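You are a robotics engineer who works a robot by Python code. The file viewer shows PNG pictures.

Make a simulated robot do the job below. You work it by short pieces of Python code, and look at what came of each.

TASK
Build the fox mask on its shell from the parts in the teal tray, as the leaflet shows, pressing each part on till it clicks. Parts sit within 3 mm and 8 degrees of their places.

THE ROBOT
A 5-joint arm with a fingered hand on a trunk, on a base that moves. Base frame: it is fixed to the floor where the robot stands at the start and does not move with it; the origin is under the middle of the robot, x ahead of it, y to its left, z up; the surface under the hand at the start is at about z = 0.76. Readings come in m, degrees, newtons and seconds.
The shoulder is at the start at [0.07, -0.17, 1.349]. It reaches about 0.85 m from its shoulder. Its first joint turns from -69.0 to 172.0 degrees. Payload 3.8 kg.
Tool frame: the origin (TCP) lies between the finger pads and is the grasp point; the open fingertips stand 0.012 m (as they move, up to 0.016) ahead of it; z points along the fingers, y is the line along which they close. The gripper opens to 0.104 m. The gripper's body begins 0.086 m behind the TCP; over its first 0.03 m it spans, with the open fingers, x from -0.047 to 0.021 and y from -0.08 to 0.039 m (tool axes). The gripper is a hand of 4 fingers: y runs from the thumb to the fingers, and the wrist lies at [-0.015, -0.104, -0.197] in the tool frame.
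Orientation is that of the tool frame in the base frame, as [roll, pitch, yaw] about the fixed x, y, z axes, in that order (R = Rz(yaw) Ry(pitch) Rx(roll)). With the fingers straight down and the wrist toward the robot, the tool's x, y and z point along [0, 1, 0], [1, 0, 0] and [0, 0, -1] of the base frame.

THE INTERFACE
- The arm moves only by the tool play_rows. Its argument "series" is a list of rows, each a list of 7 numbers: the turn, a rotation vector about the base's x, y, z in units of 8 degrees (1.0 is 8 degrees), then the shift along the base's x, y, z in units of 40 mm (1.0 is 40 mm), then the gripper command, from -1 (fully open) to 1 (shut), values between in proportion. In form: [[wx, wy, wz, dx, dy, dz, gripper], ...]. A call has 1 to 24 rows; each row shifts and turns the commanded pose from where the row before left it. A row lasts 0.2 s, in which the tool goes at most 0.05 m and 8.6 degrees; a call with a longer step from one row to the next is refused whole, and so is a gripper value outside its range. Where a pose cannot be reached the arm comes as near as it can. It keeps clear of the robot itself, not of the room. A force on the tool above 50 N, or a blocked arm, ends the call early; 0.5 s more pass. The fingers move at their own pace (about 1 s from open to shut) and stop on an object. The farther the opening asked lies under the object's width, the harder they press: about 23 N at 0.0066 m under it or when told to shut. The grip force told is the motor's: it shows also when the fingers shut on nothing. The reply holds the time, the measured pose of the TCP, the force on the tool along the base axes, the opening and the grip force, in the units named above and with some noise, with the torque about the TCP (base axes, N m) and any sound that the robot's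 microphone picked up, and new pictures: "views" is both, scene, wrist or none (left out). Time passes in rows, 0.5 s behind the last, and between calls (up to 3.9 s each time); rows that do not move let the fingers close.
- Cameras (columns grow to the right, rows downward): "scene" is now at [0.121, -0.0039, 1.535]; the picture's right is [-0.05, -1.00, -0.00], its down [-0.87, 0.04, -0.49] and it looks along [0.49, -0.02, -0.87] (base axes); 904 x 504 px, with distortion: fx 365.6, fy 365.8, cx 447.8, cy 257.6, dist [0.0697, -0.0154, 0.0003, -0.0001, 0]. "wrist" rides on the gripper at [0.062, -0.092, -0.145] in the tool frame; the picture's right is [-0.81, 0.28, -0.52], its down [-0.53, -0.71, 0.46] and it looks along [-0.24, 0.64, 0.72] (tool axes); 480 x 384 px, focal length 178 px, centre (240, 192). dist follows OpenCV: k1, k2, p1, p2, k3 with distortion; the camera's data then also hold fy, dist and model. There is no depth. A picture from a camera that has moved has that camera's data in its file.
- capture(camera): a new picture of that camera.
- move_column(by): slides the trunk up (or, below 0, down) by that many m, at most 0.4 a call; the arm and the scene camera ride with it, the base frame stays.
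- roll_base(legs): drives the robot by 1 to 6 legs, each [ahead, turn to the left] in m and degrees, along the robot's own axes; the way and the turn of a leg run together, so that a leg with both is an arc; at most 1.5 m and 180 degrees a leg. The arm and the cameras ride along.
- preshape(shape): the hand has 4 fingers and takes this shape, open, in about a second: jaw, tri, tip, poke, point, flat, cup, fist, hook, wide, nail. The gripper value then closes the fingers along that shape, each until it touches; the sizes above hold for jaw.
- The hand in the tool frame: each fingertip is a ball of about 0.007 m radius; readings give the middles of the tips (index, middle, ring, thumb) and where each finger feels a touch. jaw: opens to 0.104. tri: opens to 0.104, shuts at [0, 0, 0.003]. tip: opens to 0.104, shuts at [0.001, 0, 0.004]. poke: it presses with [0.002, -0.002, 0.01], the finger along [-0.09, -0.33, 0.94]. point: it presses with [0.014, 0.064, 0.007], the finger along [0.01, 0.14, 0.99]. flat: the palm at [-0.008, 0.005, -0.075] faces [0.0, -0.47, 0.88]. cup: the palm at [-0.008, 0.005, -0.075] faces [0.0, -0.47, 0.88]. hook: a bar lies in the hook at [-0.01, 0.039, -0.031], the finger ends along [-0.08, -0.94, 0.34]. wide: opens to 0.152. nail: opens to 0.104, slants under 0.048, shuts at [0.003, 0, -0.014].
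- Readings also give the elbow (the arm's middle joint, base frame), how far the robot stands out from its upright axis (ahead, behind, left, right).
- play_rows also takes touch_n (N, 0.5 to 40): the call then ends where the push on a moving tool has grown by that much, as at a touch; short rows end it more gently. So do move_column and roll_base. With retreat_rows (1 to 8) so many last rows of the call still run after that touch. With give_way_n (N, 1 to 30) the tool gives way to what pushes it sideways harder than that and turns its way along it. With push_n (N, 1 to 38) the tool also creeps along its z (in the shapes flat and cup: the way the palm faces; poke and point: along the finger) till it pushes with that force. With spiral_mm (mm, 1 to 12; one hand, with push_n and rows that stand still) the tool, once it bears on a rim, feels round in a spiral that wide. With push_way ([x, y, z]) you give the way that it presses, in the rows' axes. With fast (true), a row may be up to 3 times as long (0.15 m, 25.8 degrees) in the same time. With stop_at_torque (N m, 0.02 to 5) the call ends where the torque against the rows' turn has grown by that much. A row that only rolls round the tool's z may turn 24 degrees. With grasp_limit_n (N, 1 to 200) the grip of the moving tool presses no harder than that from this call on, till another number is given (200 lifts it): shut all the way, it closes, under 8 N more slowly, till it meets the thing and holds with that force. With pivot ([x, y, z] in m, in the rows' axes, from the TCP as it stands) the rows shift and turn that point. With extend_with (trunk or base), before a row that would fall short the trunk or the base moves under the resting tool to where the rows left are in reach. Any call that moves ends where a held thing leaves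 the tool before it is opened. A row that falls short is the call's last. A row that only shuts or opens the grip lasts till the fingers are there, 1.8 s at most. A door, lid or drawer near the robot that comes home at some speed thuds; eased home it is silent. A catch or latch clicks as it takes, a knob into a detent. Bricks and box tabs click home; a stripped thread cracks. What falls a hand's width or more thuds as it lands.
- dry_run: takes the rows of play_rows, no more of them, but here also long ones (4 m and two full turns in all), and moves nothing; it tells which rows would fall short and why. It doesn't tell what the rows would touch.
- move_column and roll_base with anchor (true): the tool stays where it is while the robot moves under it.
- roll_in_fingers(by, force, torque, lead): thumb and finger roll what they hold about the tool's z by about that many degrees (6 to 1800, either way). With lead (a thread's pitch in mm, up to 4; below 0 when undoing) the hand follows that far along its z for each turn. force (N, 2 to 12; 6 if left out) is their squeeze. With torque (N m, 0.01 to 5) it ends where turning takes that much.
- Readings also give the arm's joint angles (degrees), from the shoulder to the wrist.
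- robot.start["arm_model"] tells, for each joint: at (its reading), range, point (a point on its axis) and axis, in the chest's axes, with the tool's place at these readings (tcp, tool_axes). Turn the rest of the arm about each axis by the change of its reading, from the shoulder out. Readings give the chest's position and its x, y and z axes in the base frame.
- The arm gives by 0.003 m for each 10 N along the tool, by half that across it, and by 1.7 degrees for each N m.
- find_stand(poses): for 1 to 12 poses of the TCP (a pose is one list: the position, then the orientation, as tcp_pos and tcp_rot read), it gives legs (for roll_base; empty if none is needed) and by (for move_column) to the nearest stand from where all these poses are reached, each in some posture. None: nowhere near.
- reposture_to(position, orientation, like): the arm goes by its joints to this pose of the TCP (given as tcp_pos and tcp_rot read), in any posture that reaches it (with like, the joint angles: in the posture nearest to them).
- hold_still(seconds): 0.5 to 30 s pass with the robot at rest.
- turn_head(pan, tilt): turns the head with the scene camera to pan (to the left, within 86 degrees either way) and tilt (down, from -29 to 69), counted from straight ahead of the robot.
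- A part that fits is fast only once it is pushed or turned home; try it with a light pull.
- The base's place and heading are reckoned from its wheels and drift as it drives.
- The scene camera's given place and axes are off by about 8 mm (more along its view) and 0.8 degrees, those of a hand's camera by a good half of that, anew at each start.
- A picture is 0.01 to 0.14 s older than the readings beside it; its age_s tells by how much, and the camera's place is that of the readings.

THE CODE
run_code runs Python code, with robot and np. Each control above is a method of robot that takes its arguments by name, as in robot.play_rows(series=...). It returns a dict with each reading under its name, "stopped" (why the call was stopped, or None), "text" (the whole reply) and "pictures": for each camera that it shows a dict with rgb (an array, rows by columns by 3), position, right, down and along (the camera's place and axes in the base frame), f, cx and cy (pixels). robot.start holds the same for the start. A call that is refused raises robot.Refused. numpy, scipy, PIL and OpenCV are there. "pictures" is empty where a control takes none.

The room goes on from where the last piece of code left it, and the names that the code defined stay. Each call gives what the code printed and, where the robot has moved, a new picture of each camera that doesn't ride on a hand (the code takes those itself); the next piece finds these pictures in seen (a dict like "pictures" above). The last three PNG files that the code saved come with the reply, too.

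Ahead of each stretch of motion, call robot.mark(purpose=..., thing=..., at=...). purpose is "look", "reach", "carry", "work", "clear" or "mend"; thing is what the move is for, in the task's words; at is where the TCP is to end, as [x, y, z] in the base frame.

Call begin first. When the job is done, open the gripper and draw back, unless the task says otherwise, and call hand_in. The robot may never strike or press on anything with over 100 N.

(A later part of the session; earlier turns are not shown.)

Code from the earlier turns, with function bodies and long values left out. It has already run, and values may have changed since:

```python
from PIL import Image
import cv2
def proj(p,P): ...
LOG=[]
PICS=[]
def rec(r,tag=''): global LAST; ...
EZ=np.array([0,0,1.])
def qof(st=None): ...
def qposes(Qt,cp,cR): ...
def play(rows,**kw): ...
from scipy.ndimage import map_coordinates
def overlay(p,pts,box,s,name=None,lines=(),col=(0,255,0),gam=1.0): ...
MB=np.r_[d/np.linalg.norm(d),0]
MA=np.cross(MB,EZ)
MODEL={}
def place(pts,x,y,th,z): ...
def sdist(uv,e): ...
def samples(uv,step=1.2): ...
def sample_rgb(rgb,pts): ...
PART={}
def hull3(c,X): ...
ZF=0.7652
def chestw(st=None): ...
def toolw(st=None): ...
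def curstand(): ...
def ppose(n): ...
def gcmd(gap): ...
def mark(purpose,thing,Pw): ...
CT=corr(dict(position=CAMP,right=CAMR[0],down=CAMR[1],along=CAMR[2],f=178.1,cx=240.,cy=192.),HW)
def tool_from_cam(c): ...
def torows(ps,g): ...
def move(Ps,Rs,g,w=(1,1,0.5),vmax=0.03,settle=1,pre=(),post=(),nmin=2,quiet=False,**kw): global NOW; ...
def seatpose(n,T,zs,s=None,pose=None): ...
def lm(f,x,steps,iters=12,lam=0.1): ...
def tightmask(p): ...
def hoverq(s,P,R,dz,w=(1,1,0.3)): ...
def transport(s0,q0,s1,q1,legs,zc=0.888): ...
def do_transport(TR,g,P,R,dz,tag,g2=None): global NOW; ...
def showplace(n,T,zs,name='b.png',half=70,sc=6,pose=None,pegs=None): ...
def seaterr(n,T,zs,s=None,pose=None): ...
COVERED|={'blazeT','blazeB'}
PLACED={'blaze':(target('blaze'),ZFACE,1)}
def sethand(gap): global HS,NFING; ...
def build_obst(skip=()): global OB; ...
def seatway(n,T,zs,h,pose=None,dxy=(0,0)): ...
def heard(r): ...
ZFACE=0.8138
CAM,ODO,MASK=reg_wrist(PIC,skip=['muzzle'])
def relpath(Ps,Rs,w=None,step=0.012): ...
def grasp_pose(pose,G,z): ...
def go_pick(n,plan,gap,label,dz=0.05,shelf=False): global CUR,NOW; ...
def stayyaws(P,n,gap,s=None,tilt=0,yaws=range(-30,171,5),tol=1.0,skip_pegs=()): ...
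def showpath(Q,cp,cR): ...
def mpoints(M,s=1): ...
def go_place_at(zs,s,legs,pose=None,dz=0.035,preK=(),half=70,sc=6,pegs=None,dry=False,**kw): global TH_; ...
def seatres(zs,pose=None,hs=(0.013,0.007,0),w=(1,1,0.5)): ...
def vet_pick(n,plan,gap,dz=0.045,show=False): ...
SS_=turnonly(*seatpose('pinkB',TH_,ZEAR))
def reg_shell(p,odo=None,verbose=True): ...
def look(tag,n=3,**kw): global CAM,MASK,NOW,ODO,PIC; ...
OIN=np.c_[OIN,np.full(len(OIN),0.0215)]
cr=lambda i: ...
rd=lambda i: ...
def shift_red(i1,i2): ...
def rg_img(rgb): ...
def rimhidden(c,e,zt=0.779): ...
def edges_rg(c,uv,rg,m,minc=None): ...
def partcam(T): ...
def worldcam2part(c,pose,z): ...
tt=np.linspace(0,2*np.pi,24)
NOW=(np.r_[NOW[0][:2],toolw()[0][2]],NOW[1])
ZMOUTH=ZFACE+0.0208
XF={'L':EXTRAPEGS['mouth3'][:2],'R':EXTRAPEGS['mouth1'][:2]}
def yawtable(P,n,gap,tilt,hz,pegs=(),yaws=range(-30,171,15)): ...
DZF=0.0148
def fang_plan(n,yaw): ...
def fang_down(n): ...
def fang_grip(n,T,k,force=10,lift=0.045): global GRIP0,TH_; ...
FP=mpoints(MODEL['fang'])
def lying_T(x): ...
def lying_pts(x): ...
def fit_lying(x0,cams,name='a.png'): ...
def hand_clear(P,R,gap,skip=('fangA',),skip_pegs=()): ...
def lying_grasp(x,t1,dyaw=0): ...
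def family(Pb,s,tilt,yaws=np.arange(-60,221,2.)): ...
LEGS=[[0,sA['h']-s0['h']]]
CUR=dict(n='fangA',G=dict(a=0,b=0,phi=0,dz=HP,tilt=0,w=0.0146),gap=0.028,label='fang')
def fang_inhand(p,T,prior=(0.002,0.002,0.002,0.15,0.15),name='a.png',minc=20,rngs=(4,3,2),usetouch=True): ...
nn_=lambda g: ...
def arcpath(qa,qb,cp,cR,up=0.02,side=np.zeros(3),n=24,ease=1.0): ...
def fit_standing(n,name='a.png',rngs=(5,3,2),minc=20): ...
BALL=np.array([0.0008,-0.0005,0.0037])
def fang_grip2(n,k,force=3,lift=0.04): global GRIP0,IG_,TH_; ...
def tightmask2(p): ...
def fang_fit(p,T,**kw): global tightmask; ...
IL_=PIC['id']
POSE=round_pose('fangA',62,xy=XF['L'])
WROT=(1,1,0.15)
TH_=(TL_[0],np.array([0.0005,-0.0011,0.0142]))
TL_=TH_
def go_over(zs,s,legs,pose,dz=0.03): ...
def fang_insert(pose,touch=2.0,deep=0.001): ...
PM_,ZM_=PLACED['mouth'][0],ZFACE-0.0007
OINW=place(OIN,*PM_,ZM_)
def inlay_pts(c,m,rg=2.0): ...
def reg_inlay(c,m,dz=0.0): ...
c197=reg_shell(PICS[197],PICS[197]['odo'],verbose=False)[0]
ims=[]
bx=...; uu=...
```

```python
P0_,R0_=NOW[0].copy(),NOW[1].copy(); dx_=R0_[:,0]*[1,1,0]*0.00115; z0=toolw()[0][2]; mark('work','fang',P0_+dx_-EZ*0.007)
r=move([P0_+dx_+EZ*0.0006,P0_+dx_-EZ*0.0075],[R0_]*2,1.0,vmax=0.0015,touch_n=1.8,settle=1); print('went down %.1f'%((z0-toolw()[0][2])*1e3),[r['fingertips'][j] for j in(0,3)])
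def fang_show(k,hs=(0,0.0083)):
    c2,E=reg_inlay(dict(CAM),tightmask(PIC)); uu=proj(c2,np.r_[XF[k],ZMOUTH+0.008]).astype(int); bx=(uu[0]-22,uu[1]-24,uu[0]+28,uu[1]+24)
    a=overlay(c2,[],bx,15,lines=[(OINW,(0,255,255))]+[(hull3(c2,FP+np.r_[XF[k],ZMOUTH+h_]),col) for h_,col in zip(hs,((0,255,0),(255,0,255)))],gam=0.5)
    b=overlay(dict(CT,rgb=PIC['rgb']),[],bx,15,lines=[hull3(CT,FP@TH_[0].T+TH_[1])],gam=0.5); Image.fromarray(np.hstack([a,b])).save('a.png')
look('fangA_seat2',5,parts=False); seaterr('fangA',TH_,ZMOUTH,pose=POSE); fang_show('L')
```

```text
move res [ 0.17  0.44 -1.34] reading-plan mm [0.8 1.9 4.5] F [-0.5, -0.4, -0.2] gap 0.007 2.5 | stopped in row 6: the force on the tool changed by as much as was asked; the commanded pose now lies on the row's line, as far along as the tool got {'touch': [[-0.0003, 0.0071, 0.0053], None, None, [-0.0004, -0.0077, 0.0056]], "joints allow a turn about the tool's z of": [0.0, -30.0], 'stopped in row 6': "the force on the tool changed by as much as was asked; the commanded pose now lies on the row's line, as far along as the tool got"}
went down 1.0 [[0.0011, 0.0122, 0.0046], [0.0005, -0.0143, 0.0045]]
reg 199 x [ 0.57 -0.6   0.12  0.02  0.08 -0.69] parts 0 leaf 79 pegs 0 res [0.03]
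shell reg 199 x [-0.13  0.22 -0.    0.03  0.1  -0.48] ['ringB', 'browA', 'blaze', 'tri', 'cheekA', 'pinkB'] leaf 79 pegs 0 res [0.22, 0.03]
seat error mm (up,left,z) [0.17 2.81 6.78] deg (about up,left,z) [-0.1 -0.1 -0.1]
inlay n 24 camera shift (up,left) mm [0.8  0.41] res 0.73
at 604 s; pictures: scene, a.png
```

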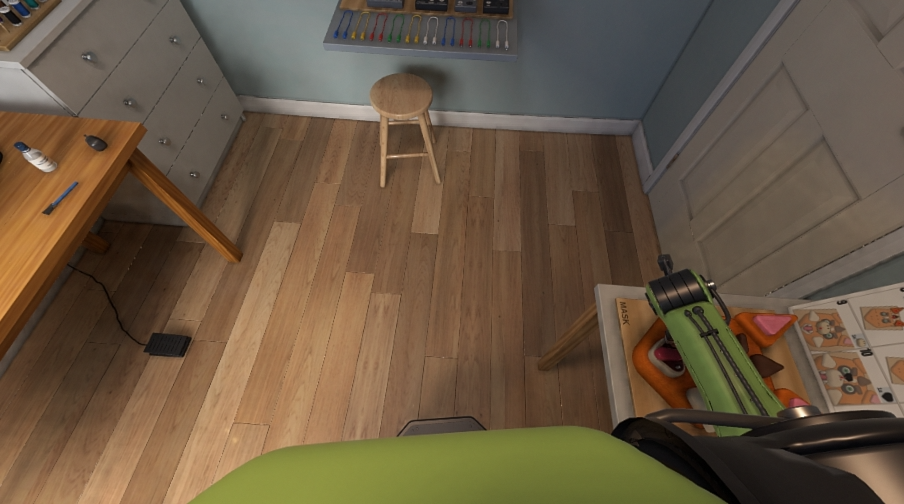

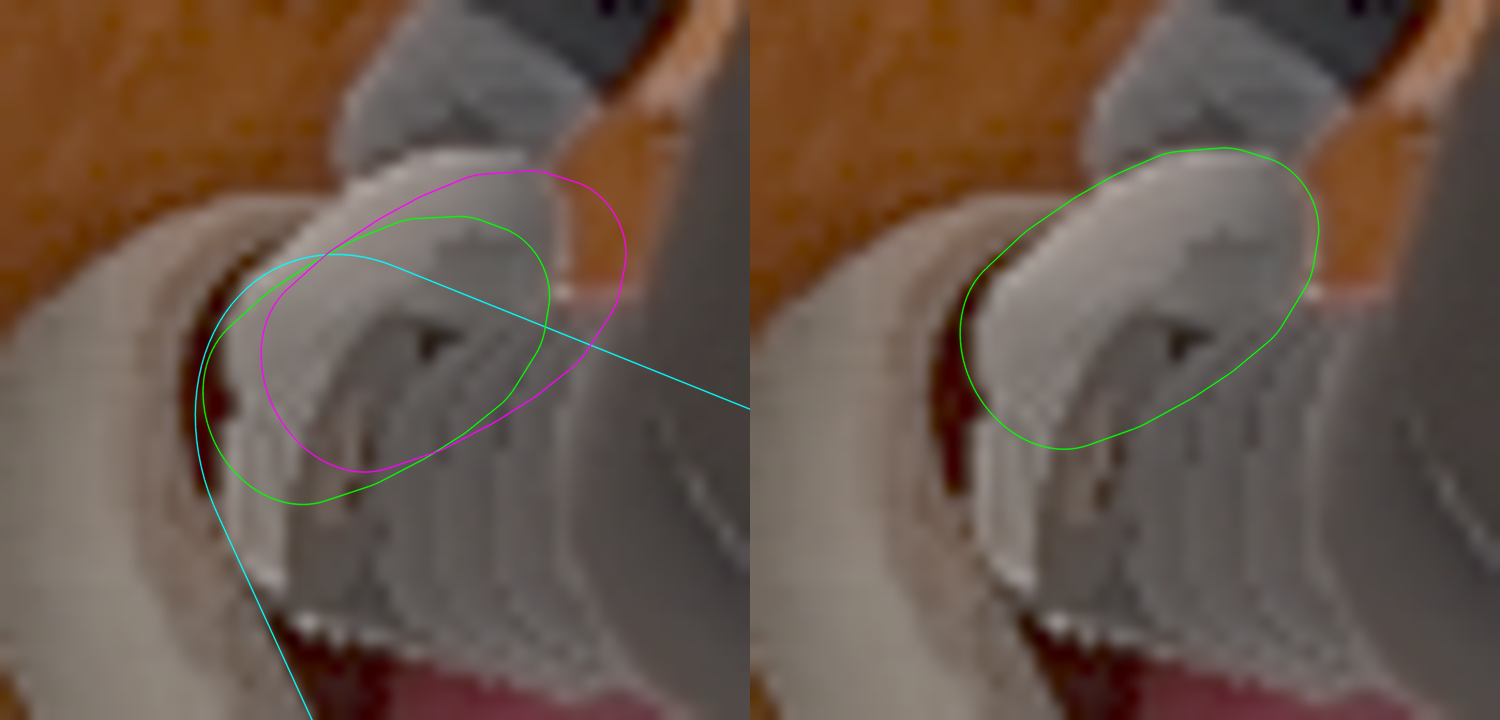

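```python
print([(l['time_s'],l['tcp_pos']) for l in LOG[-3:]])
P0_,R0_=NOW[0].copy(),NOW[1].copy(); ex_=MB.copy(); z0=toolw()[0][2]; p_before=toolw()[0]; mark('work','fang',P0_-ex_*0.002-EZ*0.006)
Qs,e,cp,cR=relpath([P0_-ex_*0.0021],[R0_]); ps=qposes([Qs[0]+(Qs[-1]-Qs[0])*t for t in np.linspace(0,1,9)],cp,cR); rows=torows(ps,1.0)+[[0]*6+[1.0]]*3
r=play(rows,push_n=1.1,push_way=[0,0,-1]); d_=toolw()[0]-p_before; print('moved (up,left,z) mm',np.round([d_@MA*1e3,d_@MB*1e3,d_[2]*1e3],1)); print(r['text'])
look('fangA_seat3',5,parts=False); seaterr('fangA',TH_,ZMOUTH,pose=POSE)
def fang_show(k,hs=(0,0.0083),d=(-0.0005,-0.0011)):
    c2=dict(CAM,position=CAM['position']+MA*d[0]+MB*d[1]); uu=proj(c2,np.r_[XF[k],ZMOUTH+0.008]).astype(int); bx=(uu[0]-22,uu[1]-24,uu[0]+28,uu[1]+24)
    a=overlay(c2,[],bx,15,lines=[(OINW,(0,255,255))]+[(hull3(c2,FP+np.r_[XF[k],ZMOUTH+h_]),col) for h_,col in zip(hs,((0,255,0),(255,0,255)))],gam=0.5)
    b=overlay(dict(CT,rgb=PIC['rgb']),[],bx,15,lines=[hull3(CT,FP@TH_[0].T+TH_[1])],gam=0.5); Image.fromarray(np.hstack([a,b])).save('a.png')
fang_show('L')
```

```text
[(599.4, [0.595, 0.4361, 0.8796]), (602.0, [0.5948, 0.437, 0.8549]), (603.7, [0.5962, 0.4399, 0.8539])]
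moved (up,left,z) mm [ 0.2 -1.1 -3.7]
time_s: 606.1
tcp_pos: [0.596, 0.4388, 0.8502]
tcp_rot: [-179.6, -0.1, 61.3]
ft_force: [-0.2, -0.3, -0.1]
mean force: [-0.54, 0.12, -0.32]
torque: [0.01, 0.04, 0.03]
finger_gap: 0.0059
gripper_force: 3.0
shape: tip
fingertips: [[0.0011, 0.0118, 0.0049], [-0.0077, -0.0025, -0.0523], [-0.0251, -0.0058, -0.0608], [0.0005, -0.0128, 0.0031]]
touch: [[-0.0006, 0.0072, 0.0052], -, -, [0.0011, -0.0072, 0.0046]]
joint angles: [-10.7, 34.5, 0.0, 91.7, 0.0, -93.6, 110.9]
elbow: [0.4343, 0.2048, 1.1214]
joints allow a turn about the tool's z of: [0.0, -40.0]
trunk travel left (down, up): [-0.852, 0.088]
robot x, y, heading: [0.0729, 0.2226, 79.7]
stands out: [0.417, 0.272, 0.309, 0.52]
chest position: [0.0717, 0.2258, 1.4]
chest axes: [[0.1806, 0.9836, 0.0], [-0.9836, 0.1806, 0.0001], [0.0001, -0.0001, 1.0]]
head pan, tilt: [-2.8, 60.7]
reg 200 x [-0.63  0.24 -0.1   0.01 -0.   -0.02] parts 0 leaf 81 pegs 0 res [0.03]
shell reg 200 x [-0.48 -0.04  0.05  0.04  0.03  0.4 ] ['ringB', 'browA', 'blaze', 'tri', 'cheekA', 'pinkB'] leaf 81 pegs 0 res [0.24, 0.03]
seat error mm (up,left,z) [0.47 1.84 3.2 ] deg (about up,left,z) [-0.1 -0.  -0.1]
at 606 s; pictures: scene, a.png
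```

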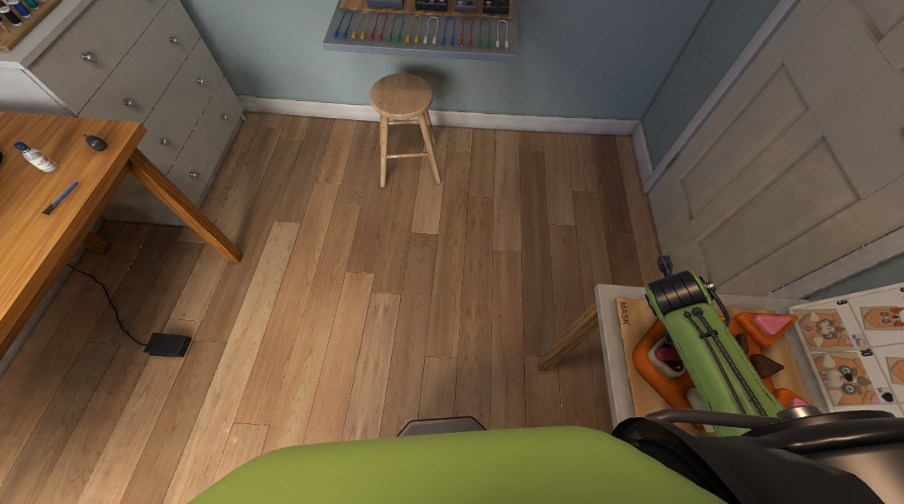

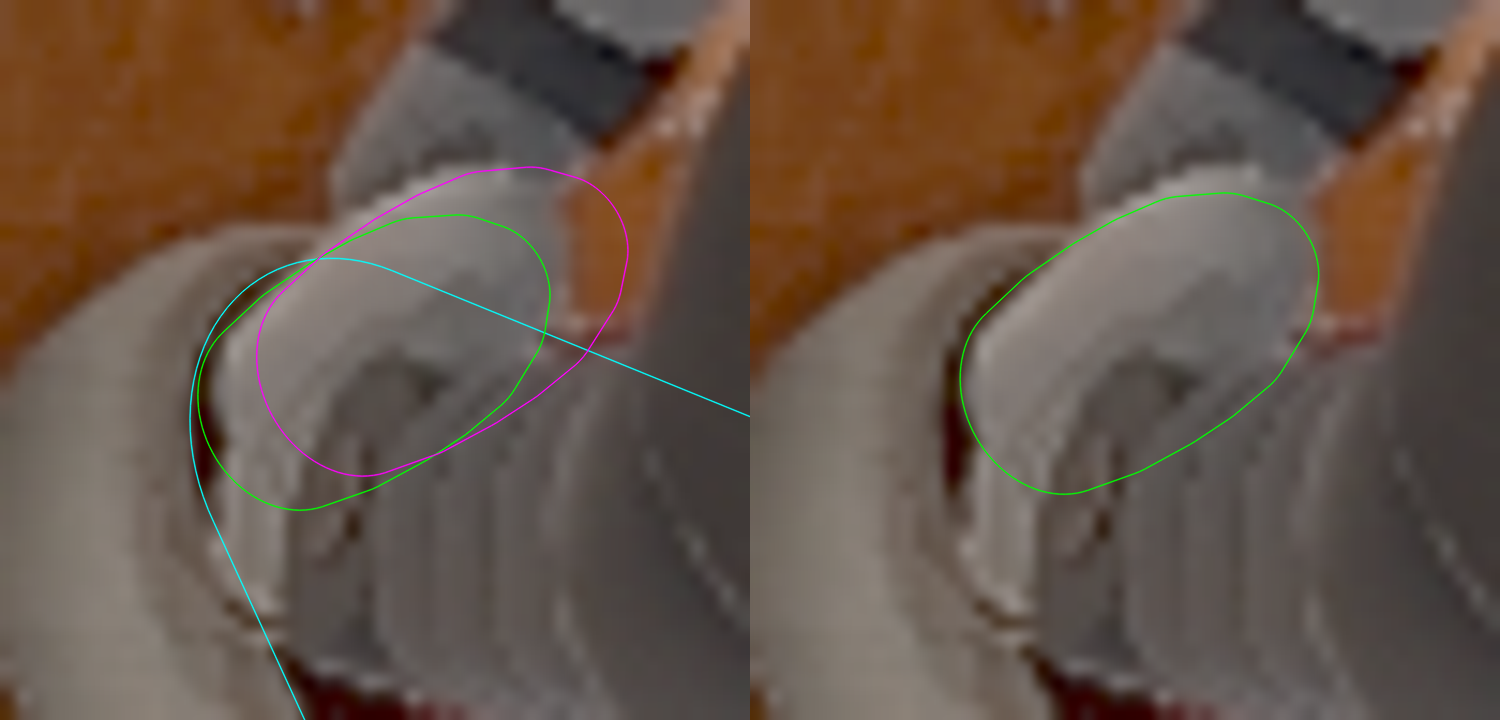

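```python
P0_,R0_=NOW[0].copy(),NOW[1].copy(); p_before=toolw()[0]; tgt=P0_-MB*0.0008-MA*0.0002-EZ*0.004; mark('work','fang',tgt)
r=move([tgt],[R0_],1.0,vmax=0.0015,touch_n=1.8,settle=1); d_=toolw()[0]-p_before; print('moved (up,left,z) mm',np.round([d_@MA*1e3,d_@MB*1e3,d_[2]*1e3],1))
look('fangA_seat4',5,parts=False); seaterr('fangA',TH_,ZMOUTH,pose=POSE); fang_show('L')
```

```text
move res [ 0.08  0.2  -0.64] reading-plan mm [0.2 0.7 0.4] F [0.1, -0.1, 0.5] gap 0.0067 3.1 | stopped in row 6: the force on the tool changed by as much as was asked; the commanded pose now lies on the row's line, as far along as the tool got {'touch': [[0.0, 0.0076, 0.005], None, None, [0.0016, -0.0076, 0.0041]], "joints allow a turn about the tool's z of": [0.0, -40.0], 'stopped in row 6': "the force on the tool changed by as much as was asked; the commanded pose now lies on the row's line, as far along as the tool got"}
moved (up,left,z) mm [ 0.1  0.1 -1.8]
reg 201 x [ 1.63 -0.49  0.14 -0.03  0.   -0.01] parts 0 leaf 80 pegs 0 res [0.03]
shell reg 201 x [ 0.01  0.29 -0.02 -0.01  0.05  0.42] ['ringB', 'browA', 'blaze', 'tri', 'cheekA', 'pinkB'] leaf 80 pegs 0 res [0.23, 0.03]
seat error mm (up,left,z) [0.11 1.15 0.5 ] deg (about up,left,z) [-0.   0.2 -0.6]
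at 608 s; pictures: scene, a.png
```

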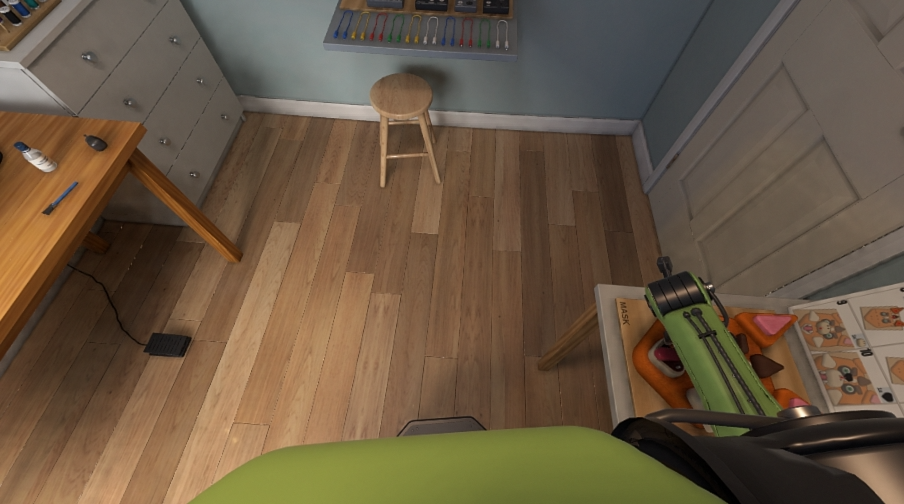

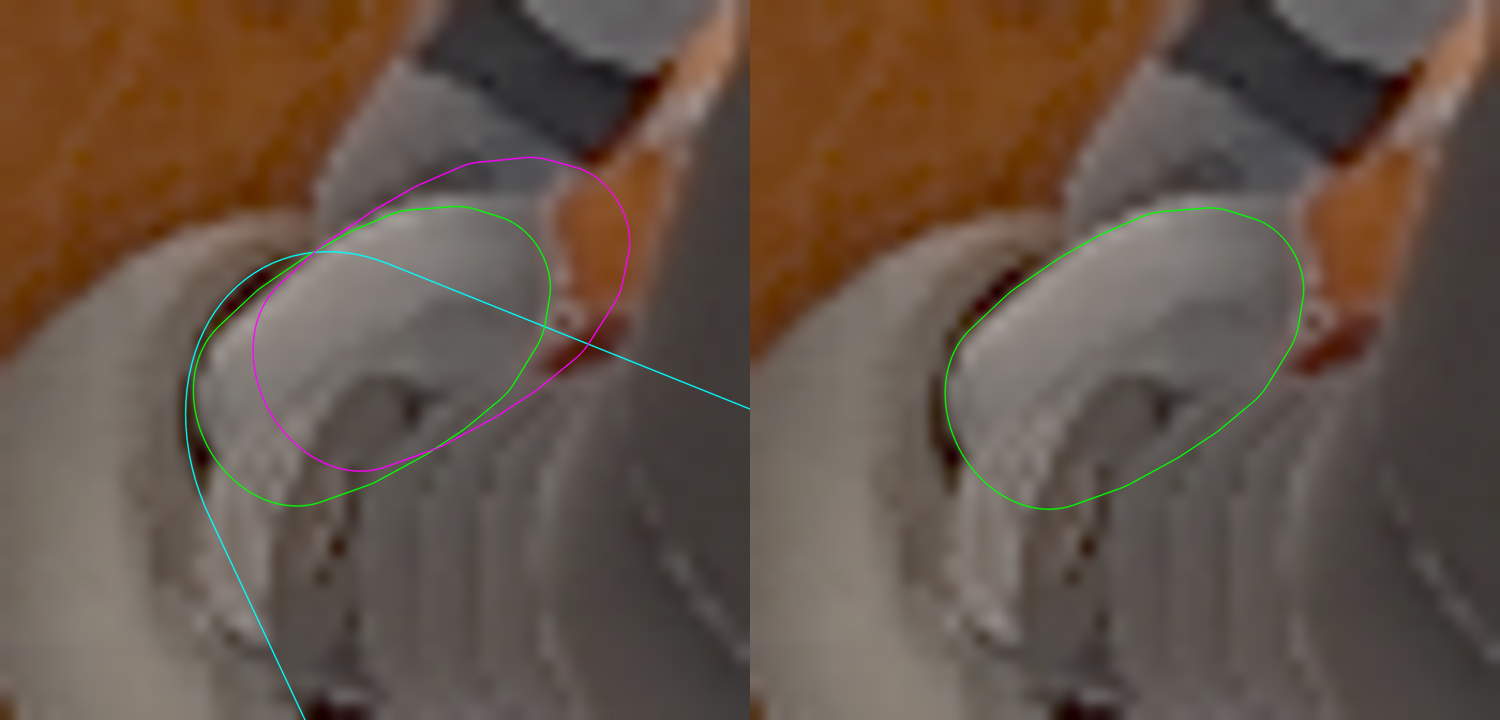

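```python
def fang_top(k,xy):
    global NOW
    n=CUR['n']; R=NOW[1]; TIPS=np.array([0.0011,-0.001,0.0]); Pt=np.r_[xy,ZMOUTH+0.0014+0.028+0.0125]-R@TIPS*[1,1,0]; mark('work','fang',Pt-EZ*0.005)
    r=play([[0]*6+[gcmd(0.024)]]); print('open',r['finger_gap'],r.get('touch'),heard(r))
    PLACED[n]=((*xy,0.0),ZMOUTH,PART[n]['s']); COVERED.add('mouth3' if k=='L' else 'mouth1'); build_obst()
    r=move([np.r_[NOW[0][:2],Pt[2]-0.012],Pt+EZ*0.002],[R,R],gcmd(0.024),vmax=0.010,settle=0,post=[1.0],w=(1,1,0.1),grasp_limit_n=10); print([r['fingertips'][j] for j in(0,3)])
    look(n+'_top',6,parts=False); fang_seat(n,k); return Pt
def fang_seat(n,k,name='a.png',hs=(0,0.0014)):
    c2,E=reg_inlay(dict(CAM),tightmask(PIC)); xy=np.array(PLACED[n][0][:2]); uu=proj(c2,np.r_[xy,ZMOUTH+0.02]).astype(int); bx=(uu[0]-28,uu[1]-28,uu[0]+32,uu[1]+28)
    overlay(c2,[],bx,14,name,lines=[(OINW,(0,255,255))]+[(hull3(c2,FP+np.r_[xy,ZMOUTH+h_]),col) for h_,col in zip(hs,((0,255,0),(255,0,255)))],gam=0.55)
    P_,R__=tool_from_cam(c2); print('fang tip in tool',((np.r_[xy,ZMOUTH+0.0295]-P_)@R__*1e3).round(1))
XYL_=XF['L']+(MA*-0.0002+MB*-0.0004)[:2]   # peg as seen against the inlay
PT_=fang_top('L',XF['L']+(MA*0.0003+MB*0.00065)[:2]); PLACED['fangA']=((*XYL_,0.0),ZMOUTH,1); fang_seat('fangA','L')
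```

```text
open 0.0236 None 
move res [-0.7  -1.69  5.54] reading-plan mm [ 2.2 -0.2 -2.3] F [0.4, 0.2, 0.1] gap 0.0 10.3 |  {"joints allow a turn about the tool's z of": [0.0, -30.0]}
[[0.0033, 0.0051, 0.0041], [0.0002, -0.0042, 0.003]]
reg 202 x [ 0.11 -0.78 -0.11  0.01 -0.   -0.  ] parts 0 leaf 90 pegs 0 res [0.02]
shell reg 202 x [-0.16 -0.05  0.02  0.03  0.03  0.42] ['ringB', 'browA', 'blaze', 'tri', 'cheekA', 'pinkB'] leaf 90 pegs 0 res [0.22, 0.03]
inlay n 50 camera shift (up,left) mm [-0.19 -0.79] res 0.13
fang tip in tool [ 1.9 -1.8 12.9]
inlay n 50 camera shift (up,left) mm [-0.19 -0.79] res 0.13
fang tip in tool [ 0.8 -2.2 12.9]
at 613 s; pictures: scene, a.png
```

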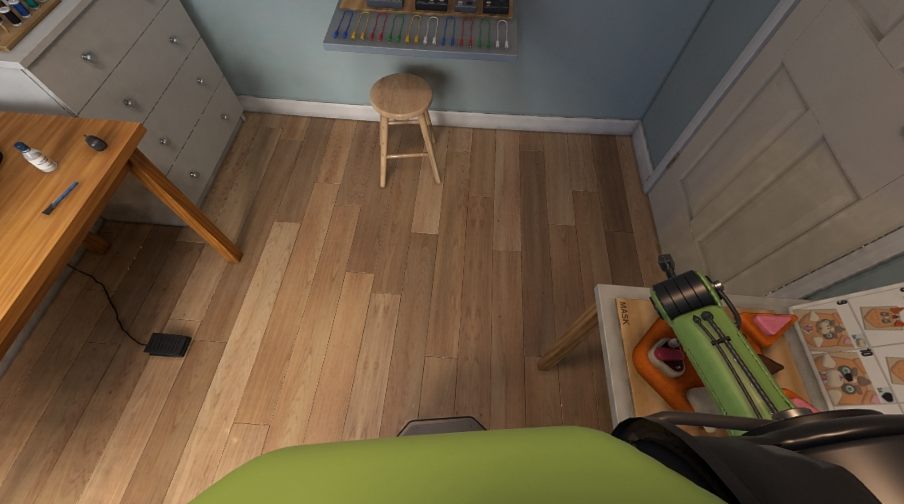

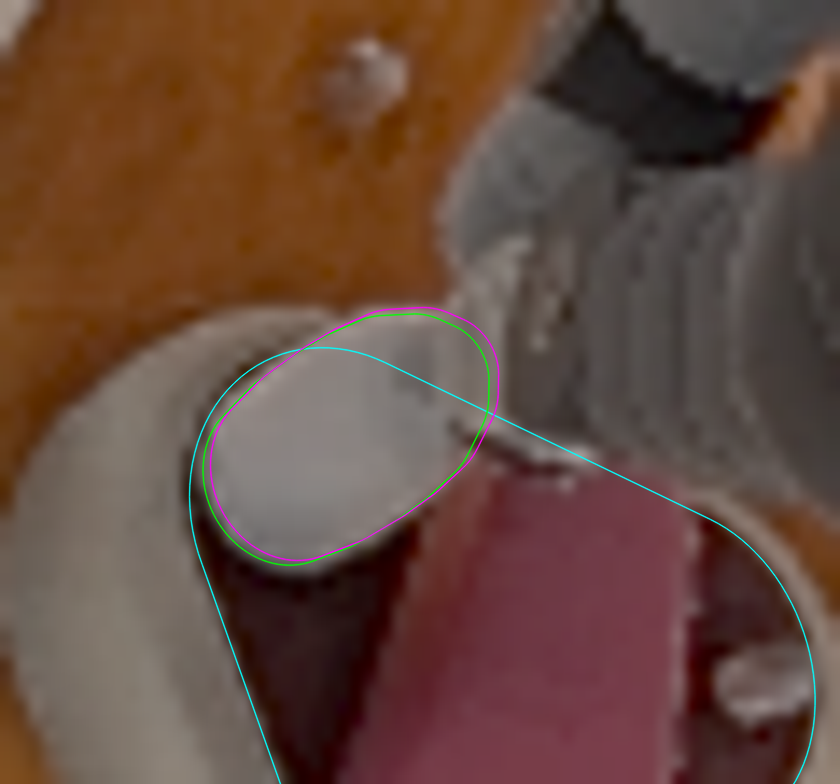

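```python
def fang_press(dxy,depth=0.010,touch=8):
    P0_,R0_=NOW[0].copy(),NOW[1].copy(); d=(R0_@np.r_[dxy,0])*[1,1,0]; z0=toolw()[0][2]; mark('work','fang',P0_+d-EZ*0.005)
    r=move([P0_+d-EZ*0.0012,P0_+d-EZ*depth],[R0_]*2,1.0,vmax=0.002,touch_n=touch,settle=1,w=(1,1,0.1)); print('went down %.1f'%((z0-toolw()[0][2])*1e3),'heard:',heard(r),[r['fingertips'][j] for j in(0,3)]); return 'snap' in heard(r) or 'click' in heard(r)
snapped=fang_press((-0.0007,-0.002)); print(snapped)
look('fangA_pressed',5,parts=False); fang_seat('fangA','L')
```

```text
move res [ 0.24  0.69 -3.66] reading-plan mm [ 2.4 -0.6 -0.5] F [0.2, 0.5, 4.4] gap 0.0 4.6 |  {"joints allow a turn about the tool's z of": [0.0, -30.0], 'heard': 'snap'}
went down 9.6 heard: snap [[0.0022, 0.0058, 0.004], [-0.0019, -0.0028, 0.0032]]
True
reg 203 x [-0.39  1.05 -0.04 -0.01 -0.01  0.08] parts 0 leaf 87 pegs 0 res [0.02]
shell reg 203 x [-0.06  0.24 -0.02 -0.    0.03  0.45] ['ringB', 'browA', 'blaze', 'tri', 'cheekA', 'pinkB'] leaf 87 pegs 0 res [0.23, 0.03]
inlay n 44 camera shift (up,left) mm [-0.24 -0.72] res 0.13
fang tip in tool [ 1.2 -0.2  5. ]
at 615 s; pictures: scene, a.png
```

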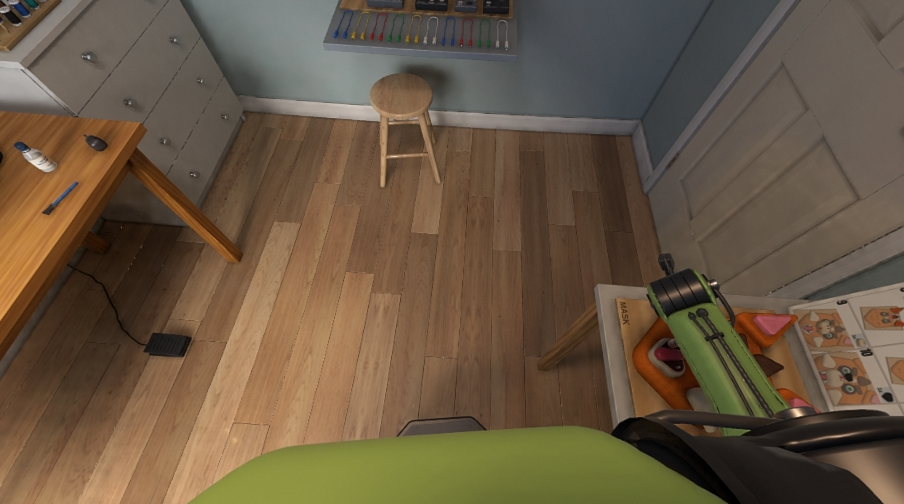

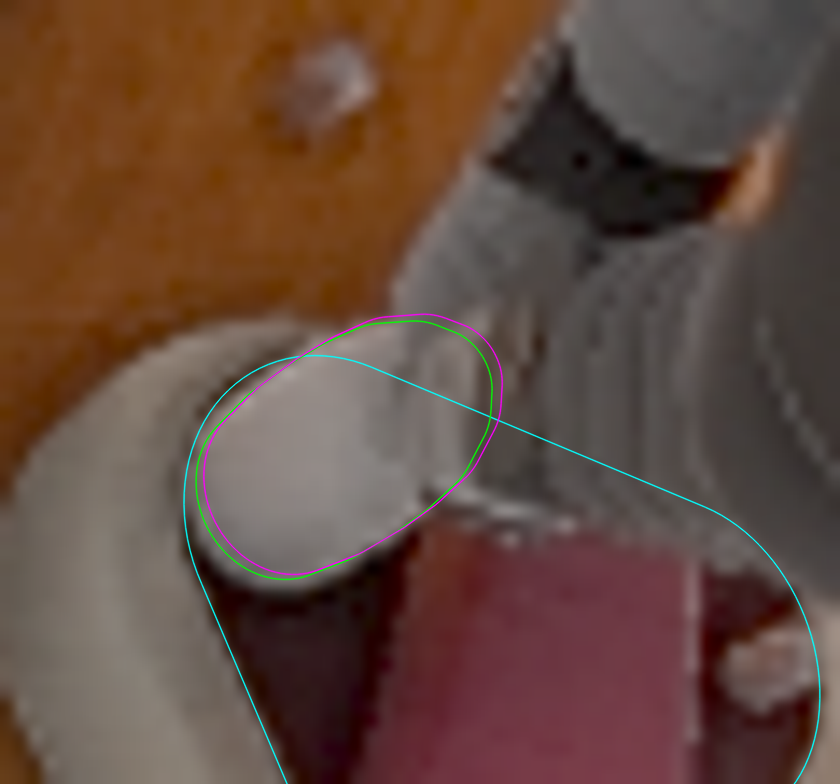

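```python
mark('clear','fang',NOW[0]+EZ*0.025); sethand(0.028)
r=move([NOW[0]+EZ*0.025],[NOW[1]],(gcmd(0.001),gcmd(0.028)),vmax=0.010,settle=0,nmin=4,w=(1,1,0.1)); print('heard:',heard(r))
look('fangA_done',6,parts=False); fang_seat('fangA','L'); c2,E=reg_inlay(dict(CAM),tightmask(PIC)); IDONE=(PIC['id'],c2)
uu=proj(c2,np.r_[XF['R'],ZMOUTH+0.004]).astype(int); overlay(c2,[],(uu[0]-15,uu[1]-15,uu[0]+15,uu[1]+15),22,'b.png',lines=[(np.c_[XF['R'][0]+0.0025*np.cos(tt),XF['R'][1]+0.0025*np.sin(tt),0*tt+z],col) for z,col in((ZMOUTH,(0,255,0)),(ZMOUTH+0.0075,(255,255,0)))]+[(OINW,(0,255,255))],gam=0.55)
```

```text
move res [-0.62 -1.56  3.69] reading-plan mm [-0.2  0.1 -1.3] F [-0.8, 0.7, 0.5] gap 0.0279 0.0 |  {"joints allow a turn about the tool's z of": [10.0, -20.0]}
heard: 
reg 204 x [-1.17 -1.78  0.15  0.04  0.01 -0.16] parts 0 leaf 88 pegs 1 res [0.04, 0.08]
shell reg 204 x [ 0.22  0.53 -0.08  0.05  0.06  0.24] ['ringB', 'browA', 'blaze', 'tri', 'cheekA', 'pinkB'] leaf 88 pegs 1 res [0.2, 0.03, 0.29]
inlay n 37 camera shift (up,left) mm [-0.24 -0.64] res 0.14
fang tip in tool [ 1.3 -0.  29.1]
inlay n 37 camera shift (up,left) mm [-0.24 -0.64] res 0.14
at 616 s; pictures: scene, a.png, b.png
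```

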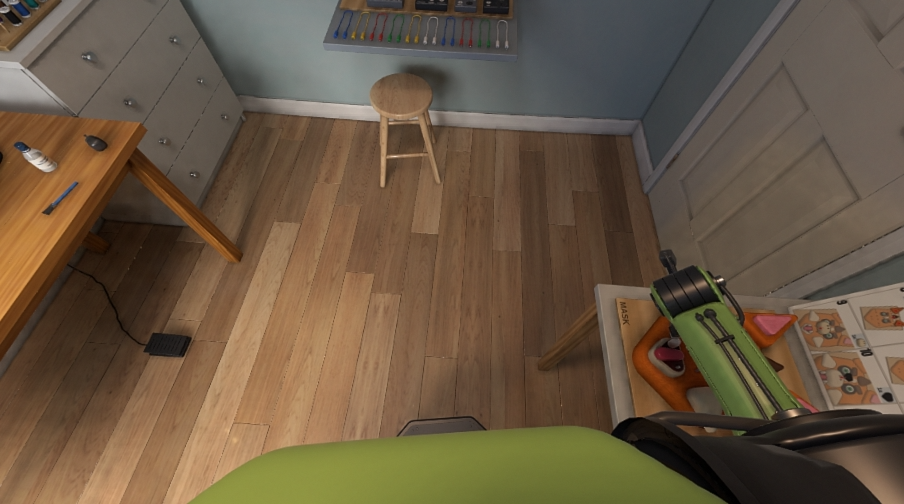

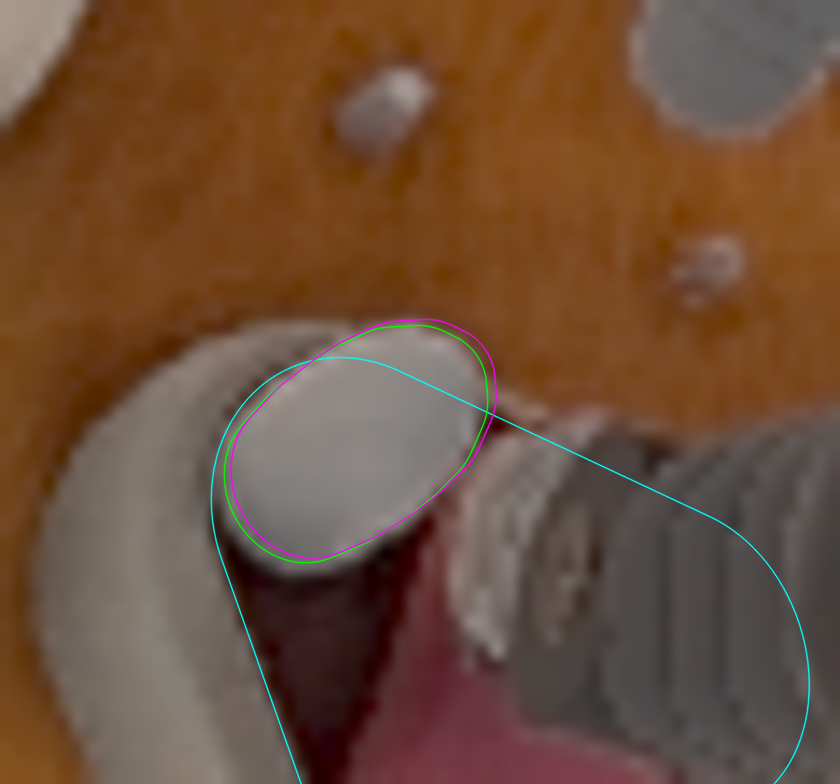

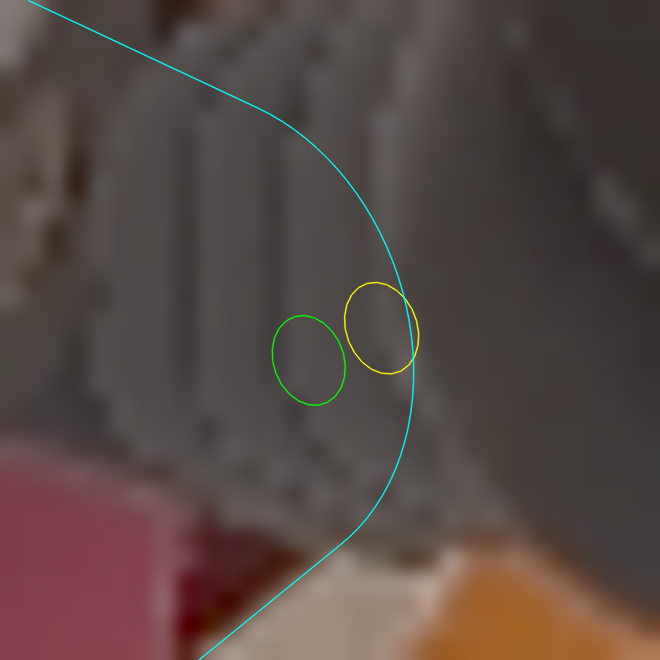

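```python
o=stayyaws(np.r_[ppose('fangB')[:2],ZF+DZF],'fangB',0.028,yaws=range(30,60,1),tol=0.3); print(o); PART['fangB']['s']=-1
plan=fang_plan('fangB',o[len(o)//2][0])
TR=transport(curstand(),qof(),plan[2],hoverq(plan[2],*grasp_pose(ppose('fangB'),plan[1],ZF),0.045)[0],[]); showpath([qof()]+list(TR['A'])+list(TR['B']),*chestw())
if vet_pick('fangB',plan,0.028,dz=0.045): go_pick('fangB',plan,0.028,'fang',0.045)
```

```text
[(44, [0.0, -0.1, 0.1], 29.9, [-61.0, 35.0, 54.0, -22.0, 153.0]), (45, [-0.1, 0.3, -0.2], 30.2, [-61.0, 35.0, 54.0, -22.0, 152.0])]
residual [-0.05  0.21 -0.49] clear 0.041
    [0.413 0.608 0.893] lean 2 {'parts': 22}
    [0.437 0.548 0.886] lean 6 {'shell': 50, 'parts': 30}
    [0.465 0.468 0.886] lean 12 {'shell': 48, 'parts': 33}
    [0.497 0.372 0.888] lean 19 {}
    [0.529 0.269 0.884] lean 23 {}
    [0.559 0.168 0.868] lean 28 {}
    [0.585 0.081 0.825] lean 15 {'table': 28, 'parts': 18}
    [0.585 0.081 0.825] lean 15 {'table': 28, 'parts': 18}
carry q [-66.  37.  71. -52. 162.] sweep 1 knots 6 0 len [97.  0.] legs [] | u -0.010 v 0.238 h 80 hz 1.40 gz 0.00 gxy 0.00 q [-61.  35.  54. -22. 152.]
{'table': 0.029, 'shell': 0.048, 'parts': 0.018, 'shelf': 0.151, 'leaf': 0.209, 'wall': 0.335}
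carry q [-66.  37.  71. -52. 162.] sweep 1 knots 6 0 len [97.  0.] legs [] | u -0.010 v 0.238 h 80 hz 1.40 gz 0.00 gxy 0.00 q [-61.  35.  54. -22. 152.]
err mm [ 0.7 -0.2 -2.1] deg [ 0.06 -0.09 -0.12] dq [ 0.1 -0.   0.1 -0.4  0.1] rows 19 
residual at the target [-0.05  0.21 -0.5 ]
reg 205 x [ 1.78 -0.43 -0.32 -0.01 -0.    0.07] parts 2 leaf 0 pegs 0 res [0.22]
pose in this picture vs model mm,deg [-0.06  0.01  0.52] err 0.35 38
at 621 s; pictures: scene, a.png
```

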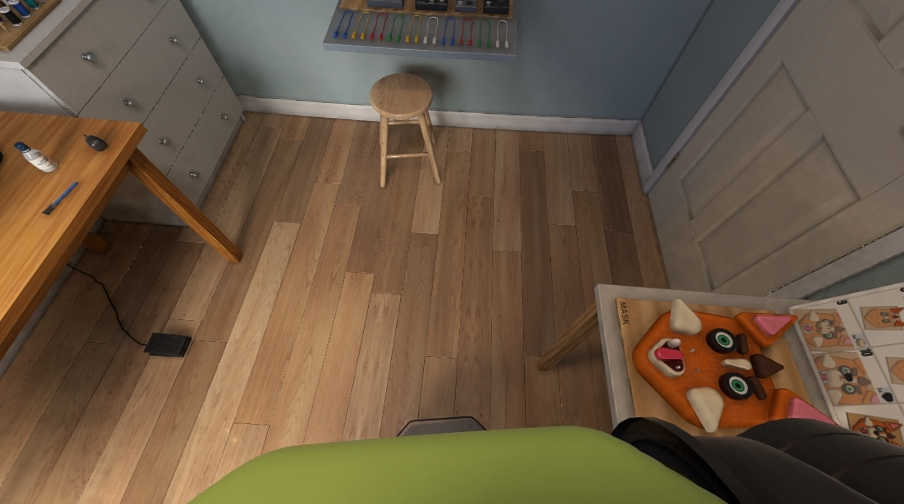

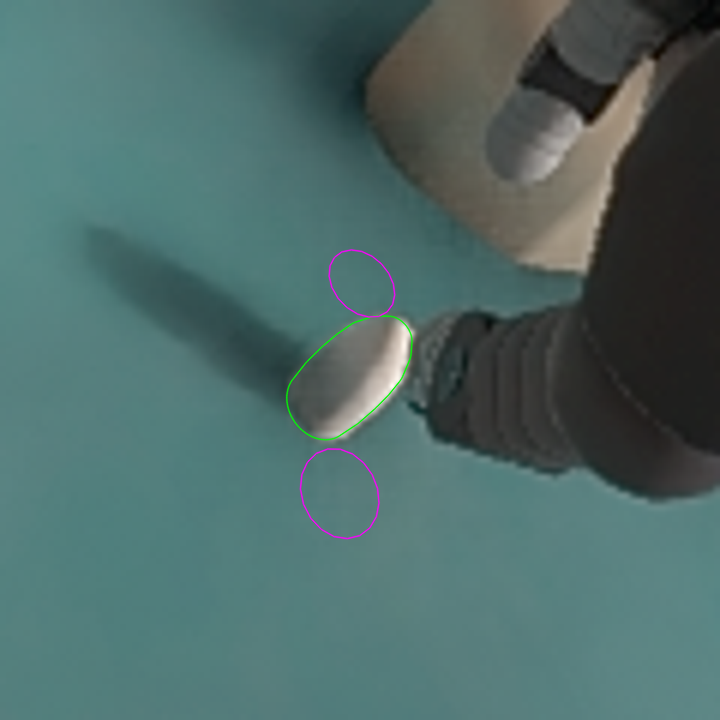

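```python
CUR['G']['dz']=0.0158; WROT=(1,1,0.15); TB_=fang_down('fangB'); print('lean',np.degrees(np.arccos(-NOW[1][2,2])))
```

```text
move res [-0.01  0.05 -1.4 ] reading-plan mm [ 0.6 -2.9 -0.6] F [-0.8, -0.7, 0.3] gap 0.0284 0.1 |  {"joints allow a turn about the tool's z of": [0.0, 0.0]}
reg 206 x [-0.39  0.62 -0.09  0.04 -0.03 -0.55] parts 1 leaf 0 pegs 0 res [0.5]
inhand d [-0.27  0.4   0.   -0.01  0.02  0.44] sd [0.23 0.33 0.57 0.11 0.11 0.46] n [58] res [0.26] touch None pegs 0
fang in tool mm [ 1.8  0.2 15.5] predicted [ 1.5 -0.2 16. ] tips [[-0.0002, 0.0208, 0.004], [-0.0007, -0.0223, 0.0022]] tool over floor 16.0 15.2
lean 0.4347985165580994
at 623 s; pictures: scene, a.png
```

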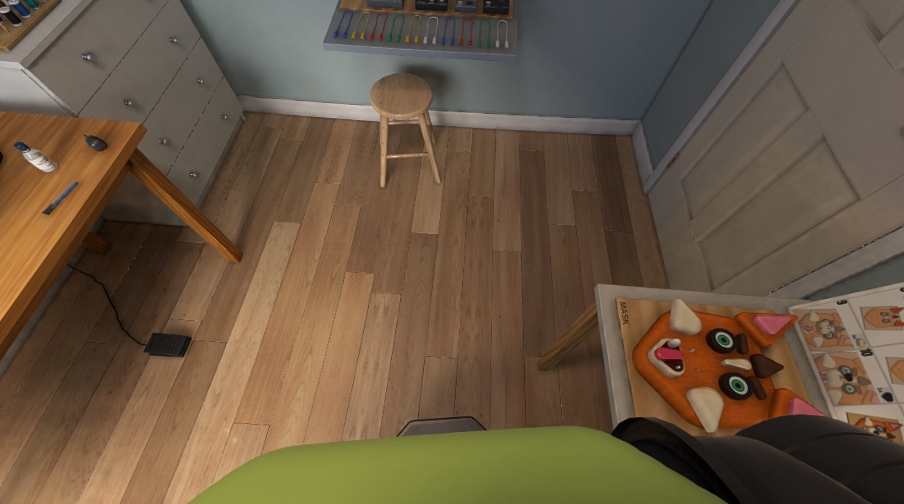

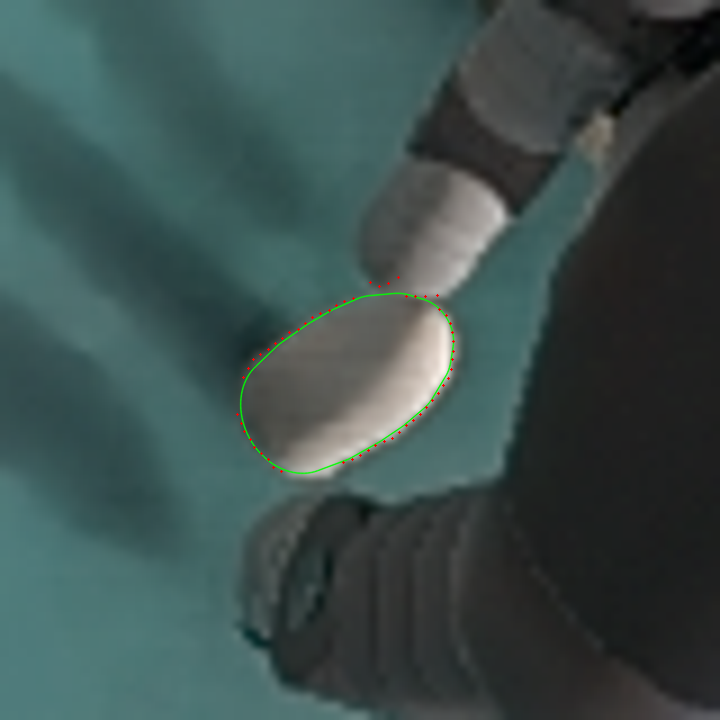

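```python
mark('reach','fang',NOW[0]+NOW[1]@[0.0013,0.0007,0.0005])
r=move([NOW[0]+NOW[1]@[0.0013,0.0007,0.0005]],[NOW[1]],(gcmd(0.028),gcmd(0.023)),vmax=0.002,settle=1,w=(1,1,0.1))
look('fangB_around2',5,skip=['fangB']); xy_=fit_standing('fangB'); PART['fangB'].update(x=xy_[0],y=xy_[1]); print('fang in tool',((np.r_[xy_,ZF]-NOW[0])@NOW[1]*1e3).round(1),[r['fingertips'][j] for j in(0,3)],'reading z - camera z %.1f'%((toolw()[0][2]-NOW[0][2])*1e3))
```

```text
move res [ 0.  -0.   0.2] reading-plan mm [-0.   0.5  0.5] F [0.4, 0.4, 0.1] gap 0.0212 0.2 |  {"joints allow a turn about the tool's z of": [0.0, 0.0]}
reg 207 x [ 0.92  1.09 -0.09  0.04 -0.03 -0.47] parts 1 leaf 0 pegs 0 res [0.52]
moved mm [0.74 0.55] n 21 res 0.30 uv [0.5862 0.0826 0.    ]
fang in tool [-0.1  0.  16.1] [[0.0008, 0.0175, 0.0041], [-0.0001, -0.0174, 0.0027]] reading z - camera z -0.1
at 624 s; pictures: scene, a.png
```

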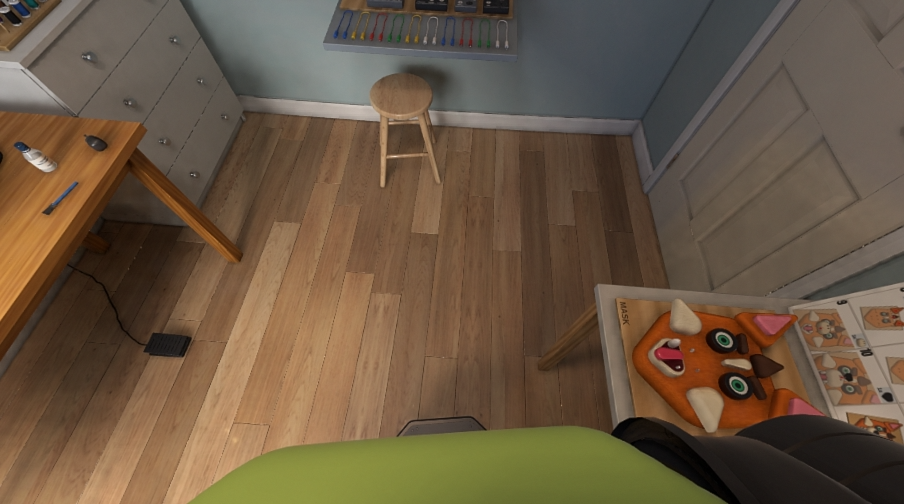

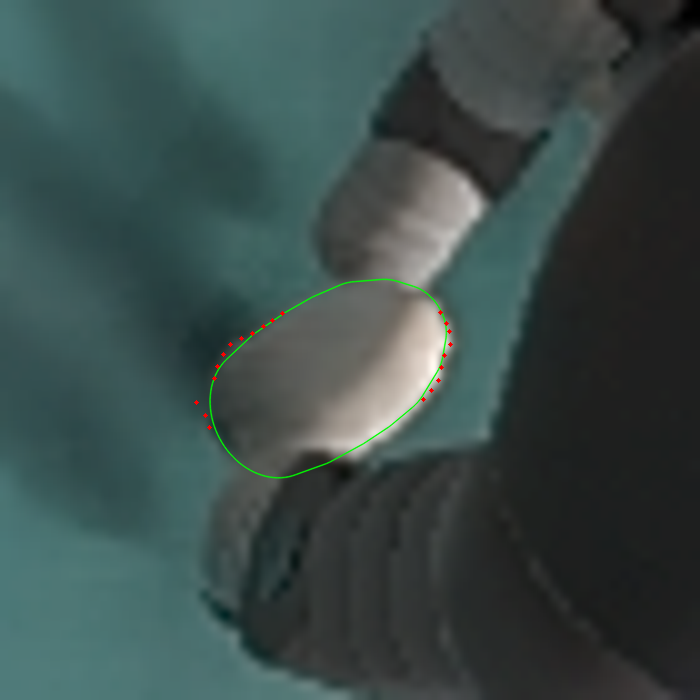

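```python
_fi=fang_inhand
fang_grip2('fangB','R',force=3,lift=0.035)
```

```text
grip 0.0098 3.3 [-0.14, -0.11, 0.19] [[0.0004, 0.0058, 0.0044], None, None, [0.0001, -0.0087, 0.0046]] [[0.0007, 0.0113, 0.0041], [0.0001, -0.0152, 0.0025]] 
reg 208 x [ 0.12 -0.05 -0.01  0.04 -0.03 -0.48] parts 1 leaf 0 pegs 0 res [0.43]
d [ 0.  -1.8 -0.  -0.2  0.4] sd [0.2 0.3 0.4 0.5 0.5] n 33 base in tool [-0.  -1.7 16.1] axis [-0.009 -0.009 -1.   ] pinch in fang [[-6.6, 3.8, 11.6], [5.6, -4.1, 11.5]]
move res [-8.92 -8.18 -7.45] reading-plan mm [ 1.6 -0.1 -0.8] F [0.4, 0.5, -0.9] gap 0.0098 2.4 |  {'touch': [[0.0012, 0.0058, 0.0046], None, None, [-0.0007, -0.0083, 0.0038]], "joints allow a turn about the tool's z of": [0.0, 0.0]}
reg 209 x [-0.75 -0.53 -0.01 -0.01  0.    0.09] parts 1 leaf 0 pegs 0 res [0.17]
d [0.2 0.2 0.  0.1 3. ] sd [0.2 0.3 0.4 0.8 1. ] n 42 base in tool [ 0.5 -0.9 16.1] axis [-0.037 -0.053 -0.998] pinch in fang [[-6.7, 3.2, 11.1], [6.0, -3.1, 12.7]]
at 627 s; pictures: scene, b.png, a.png
```

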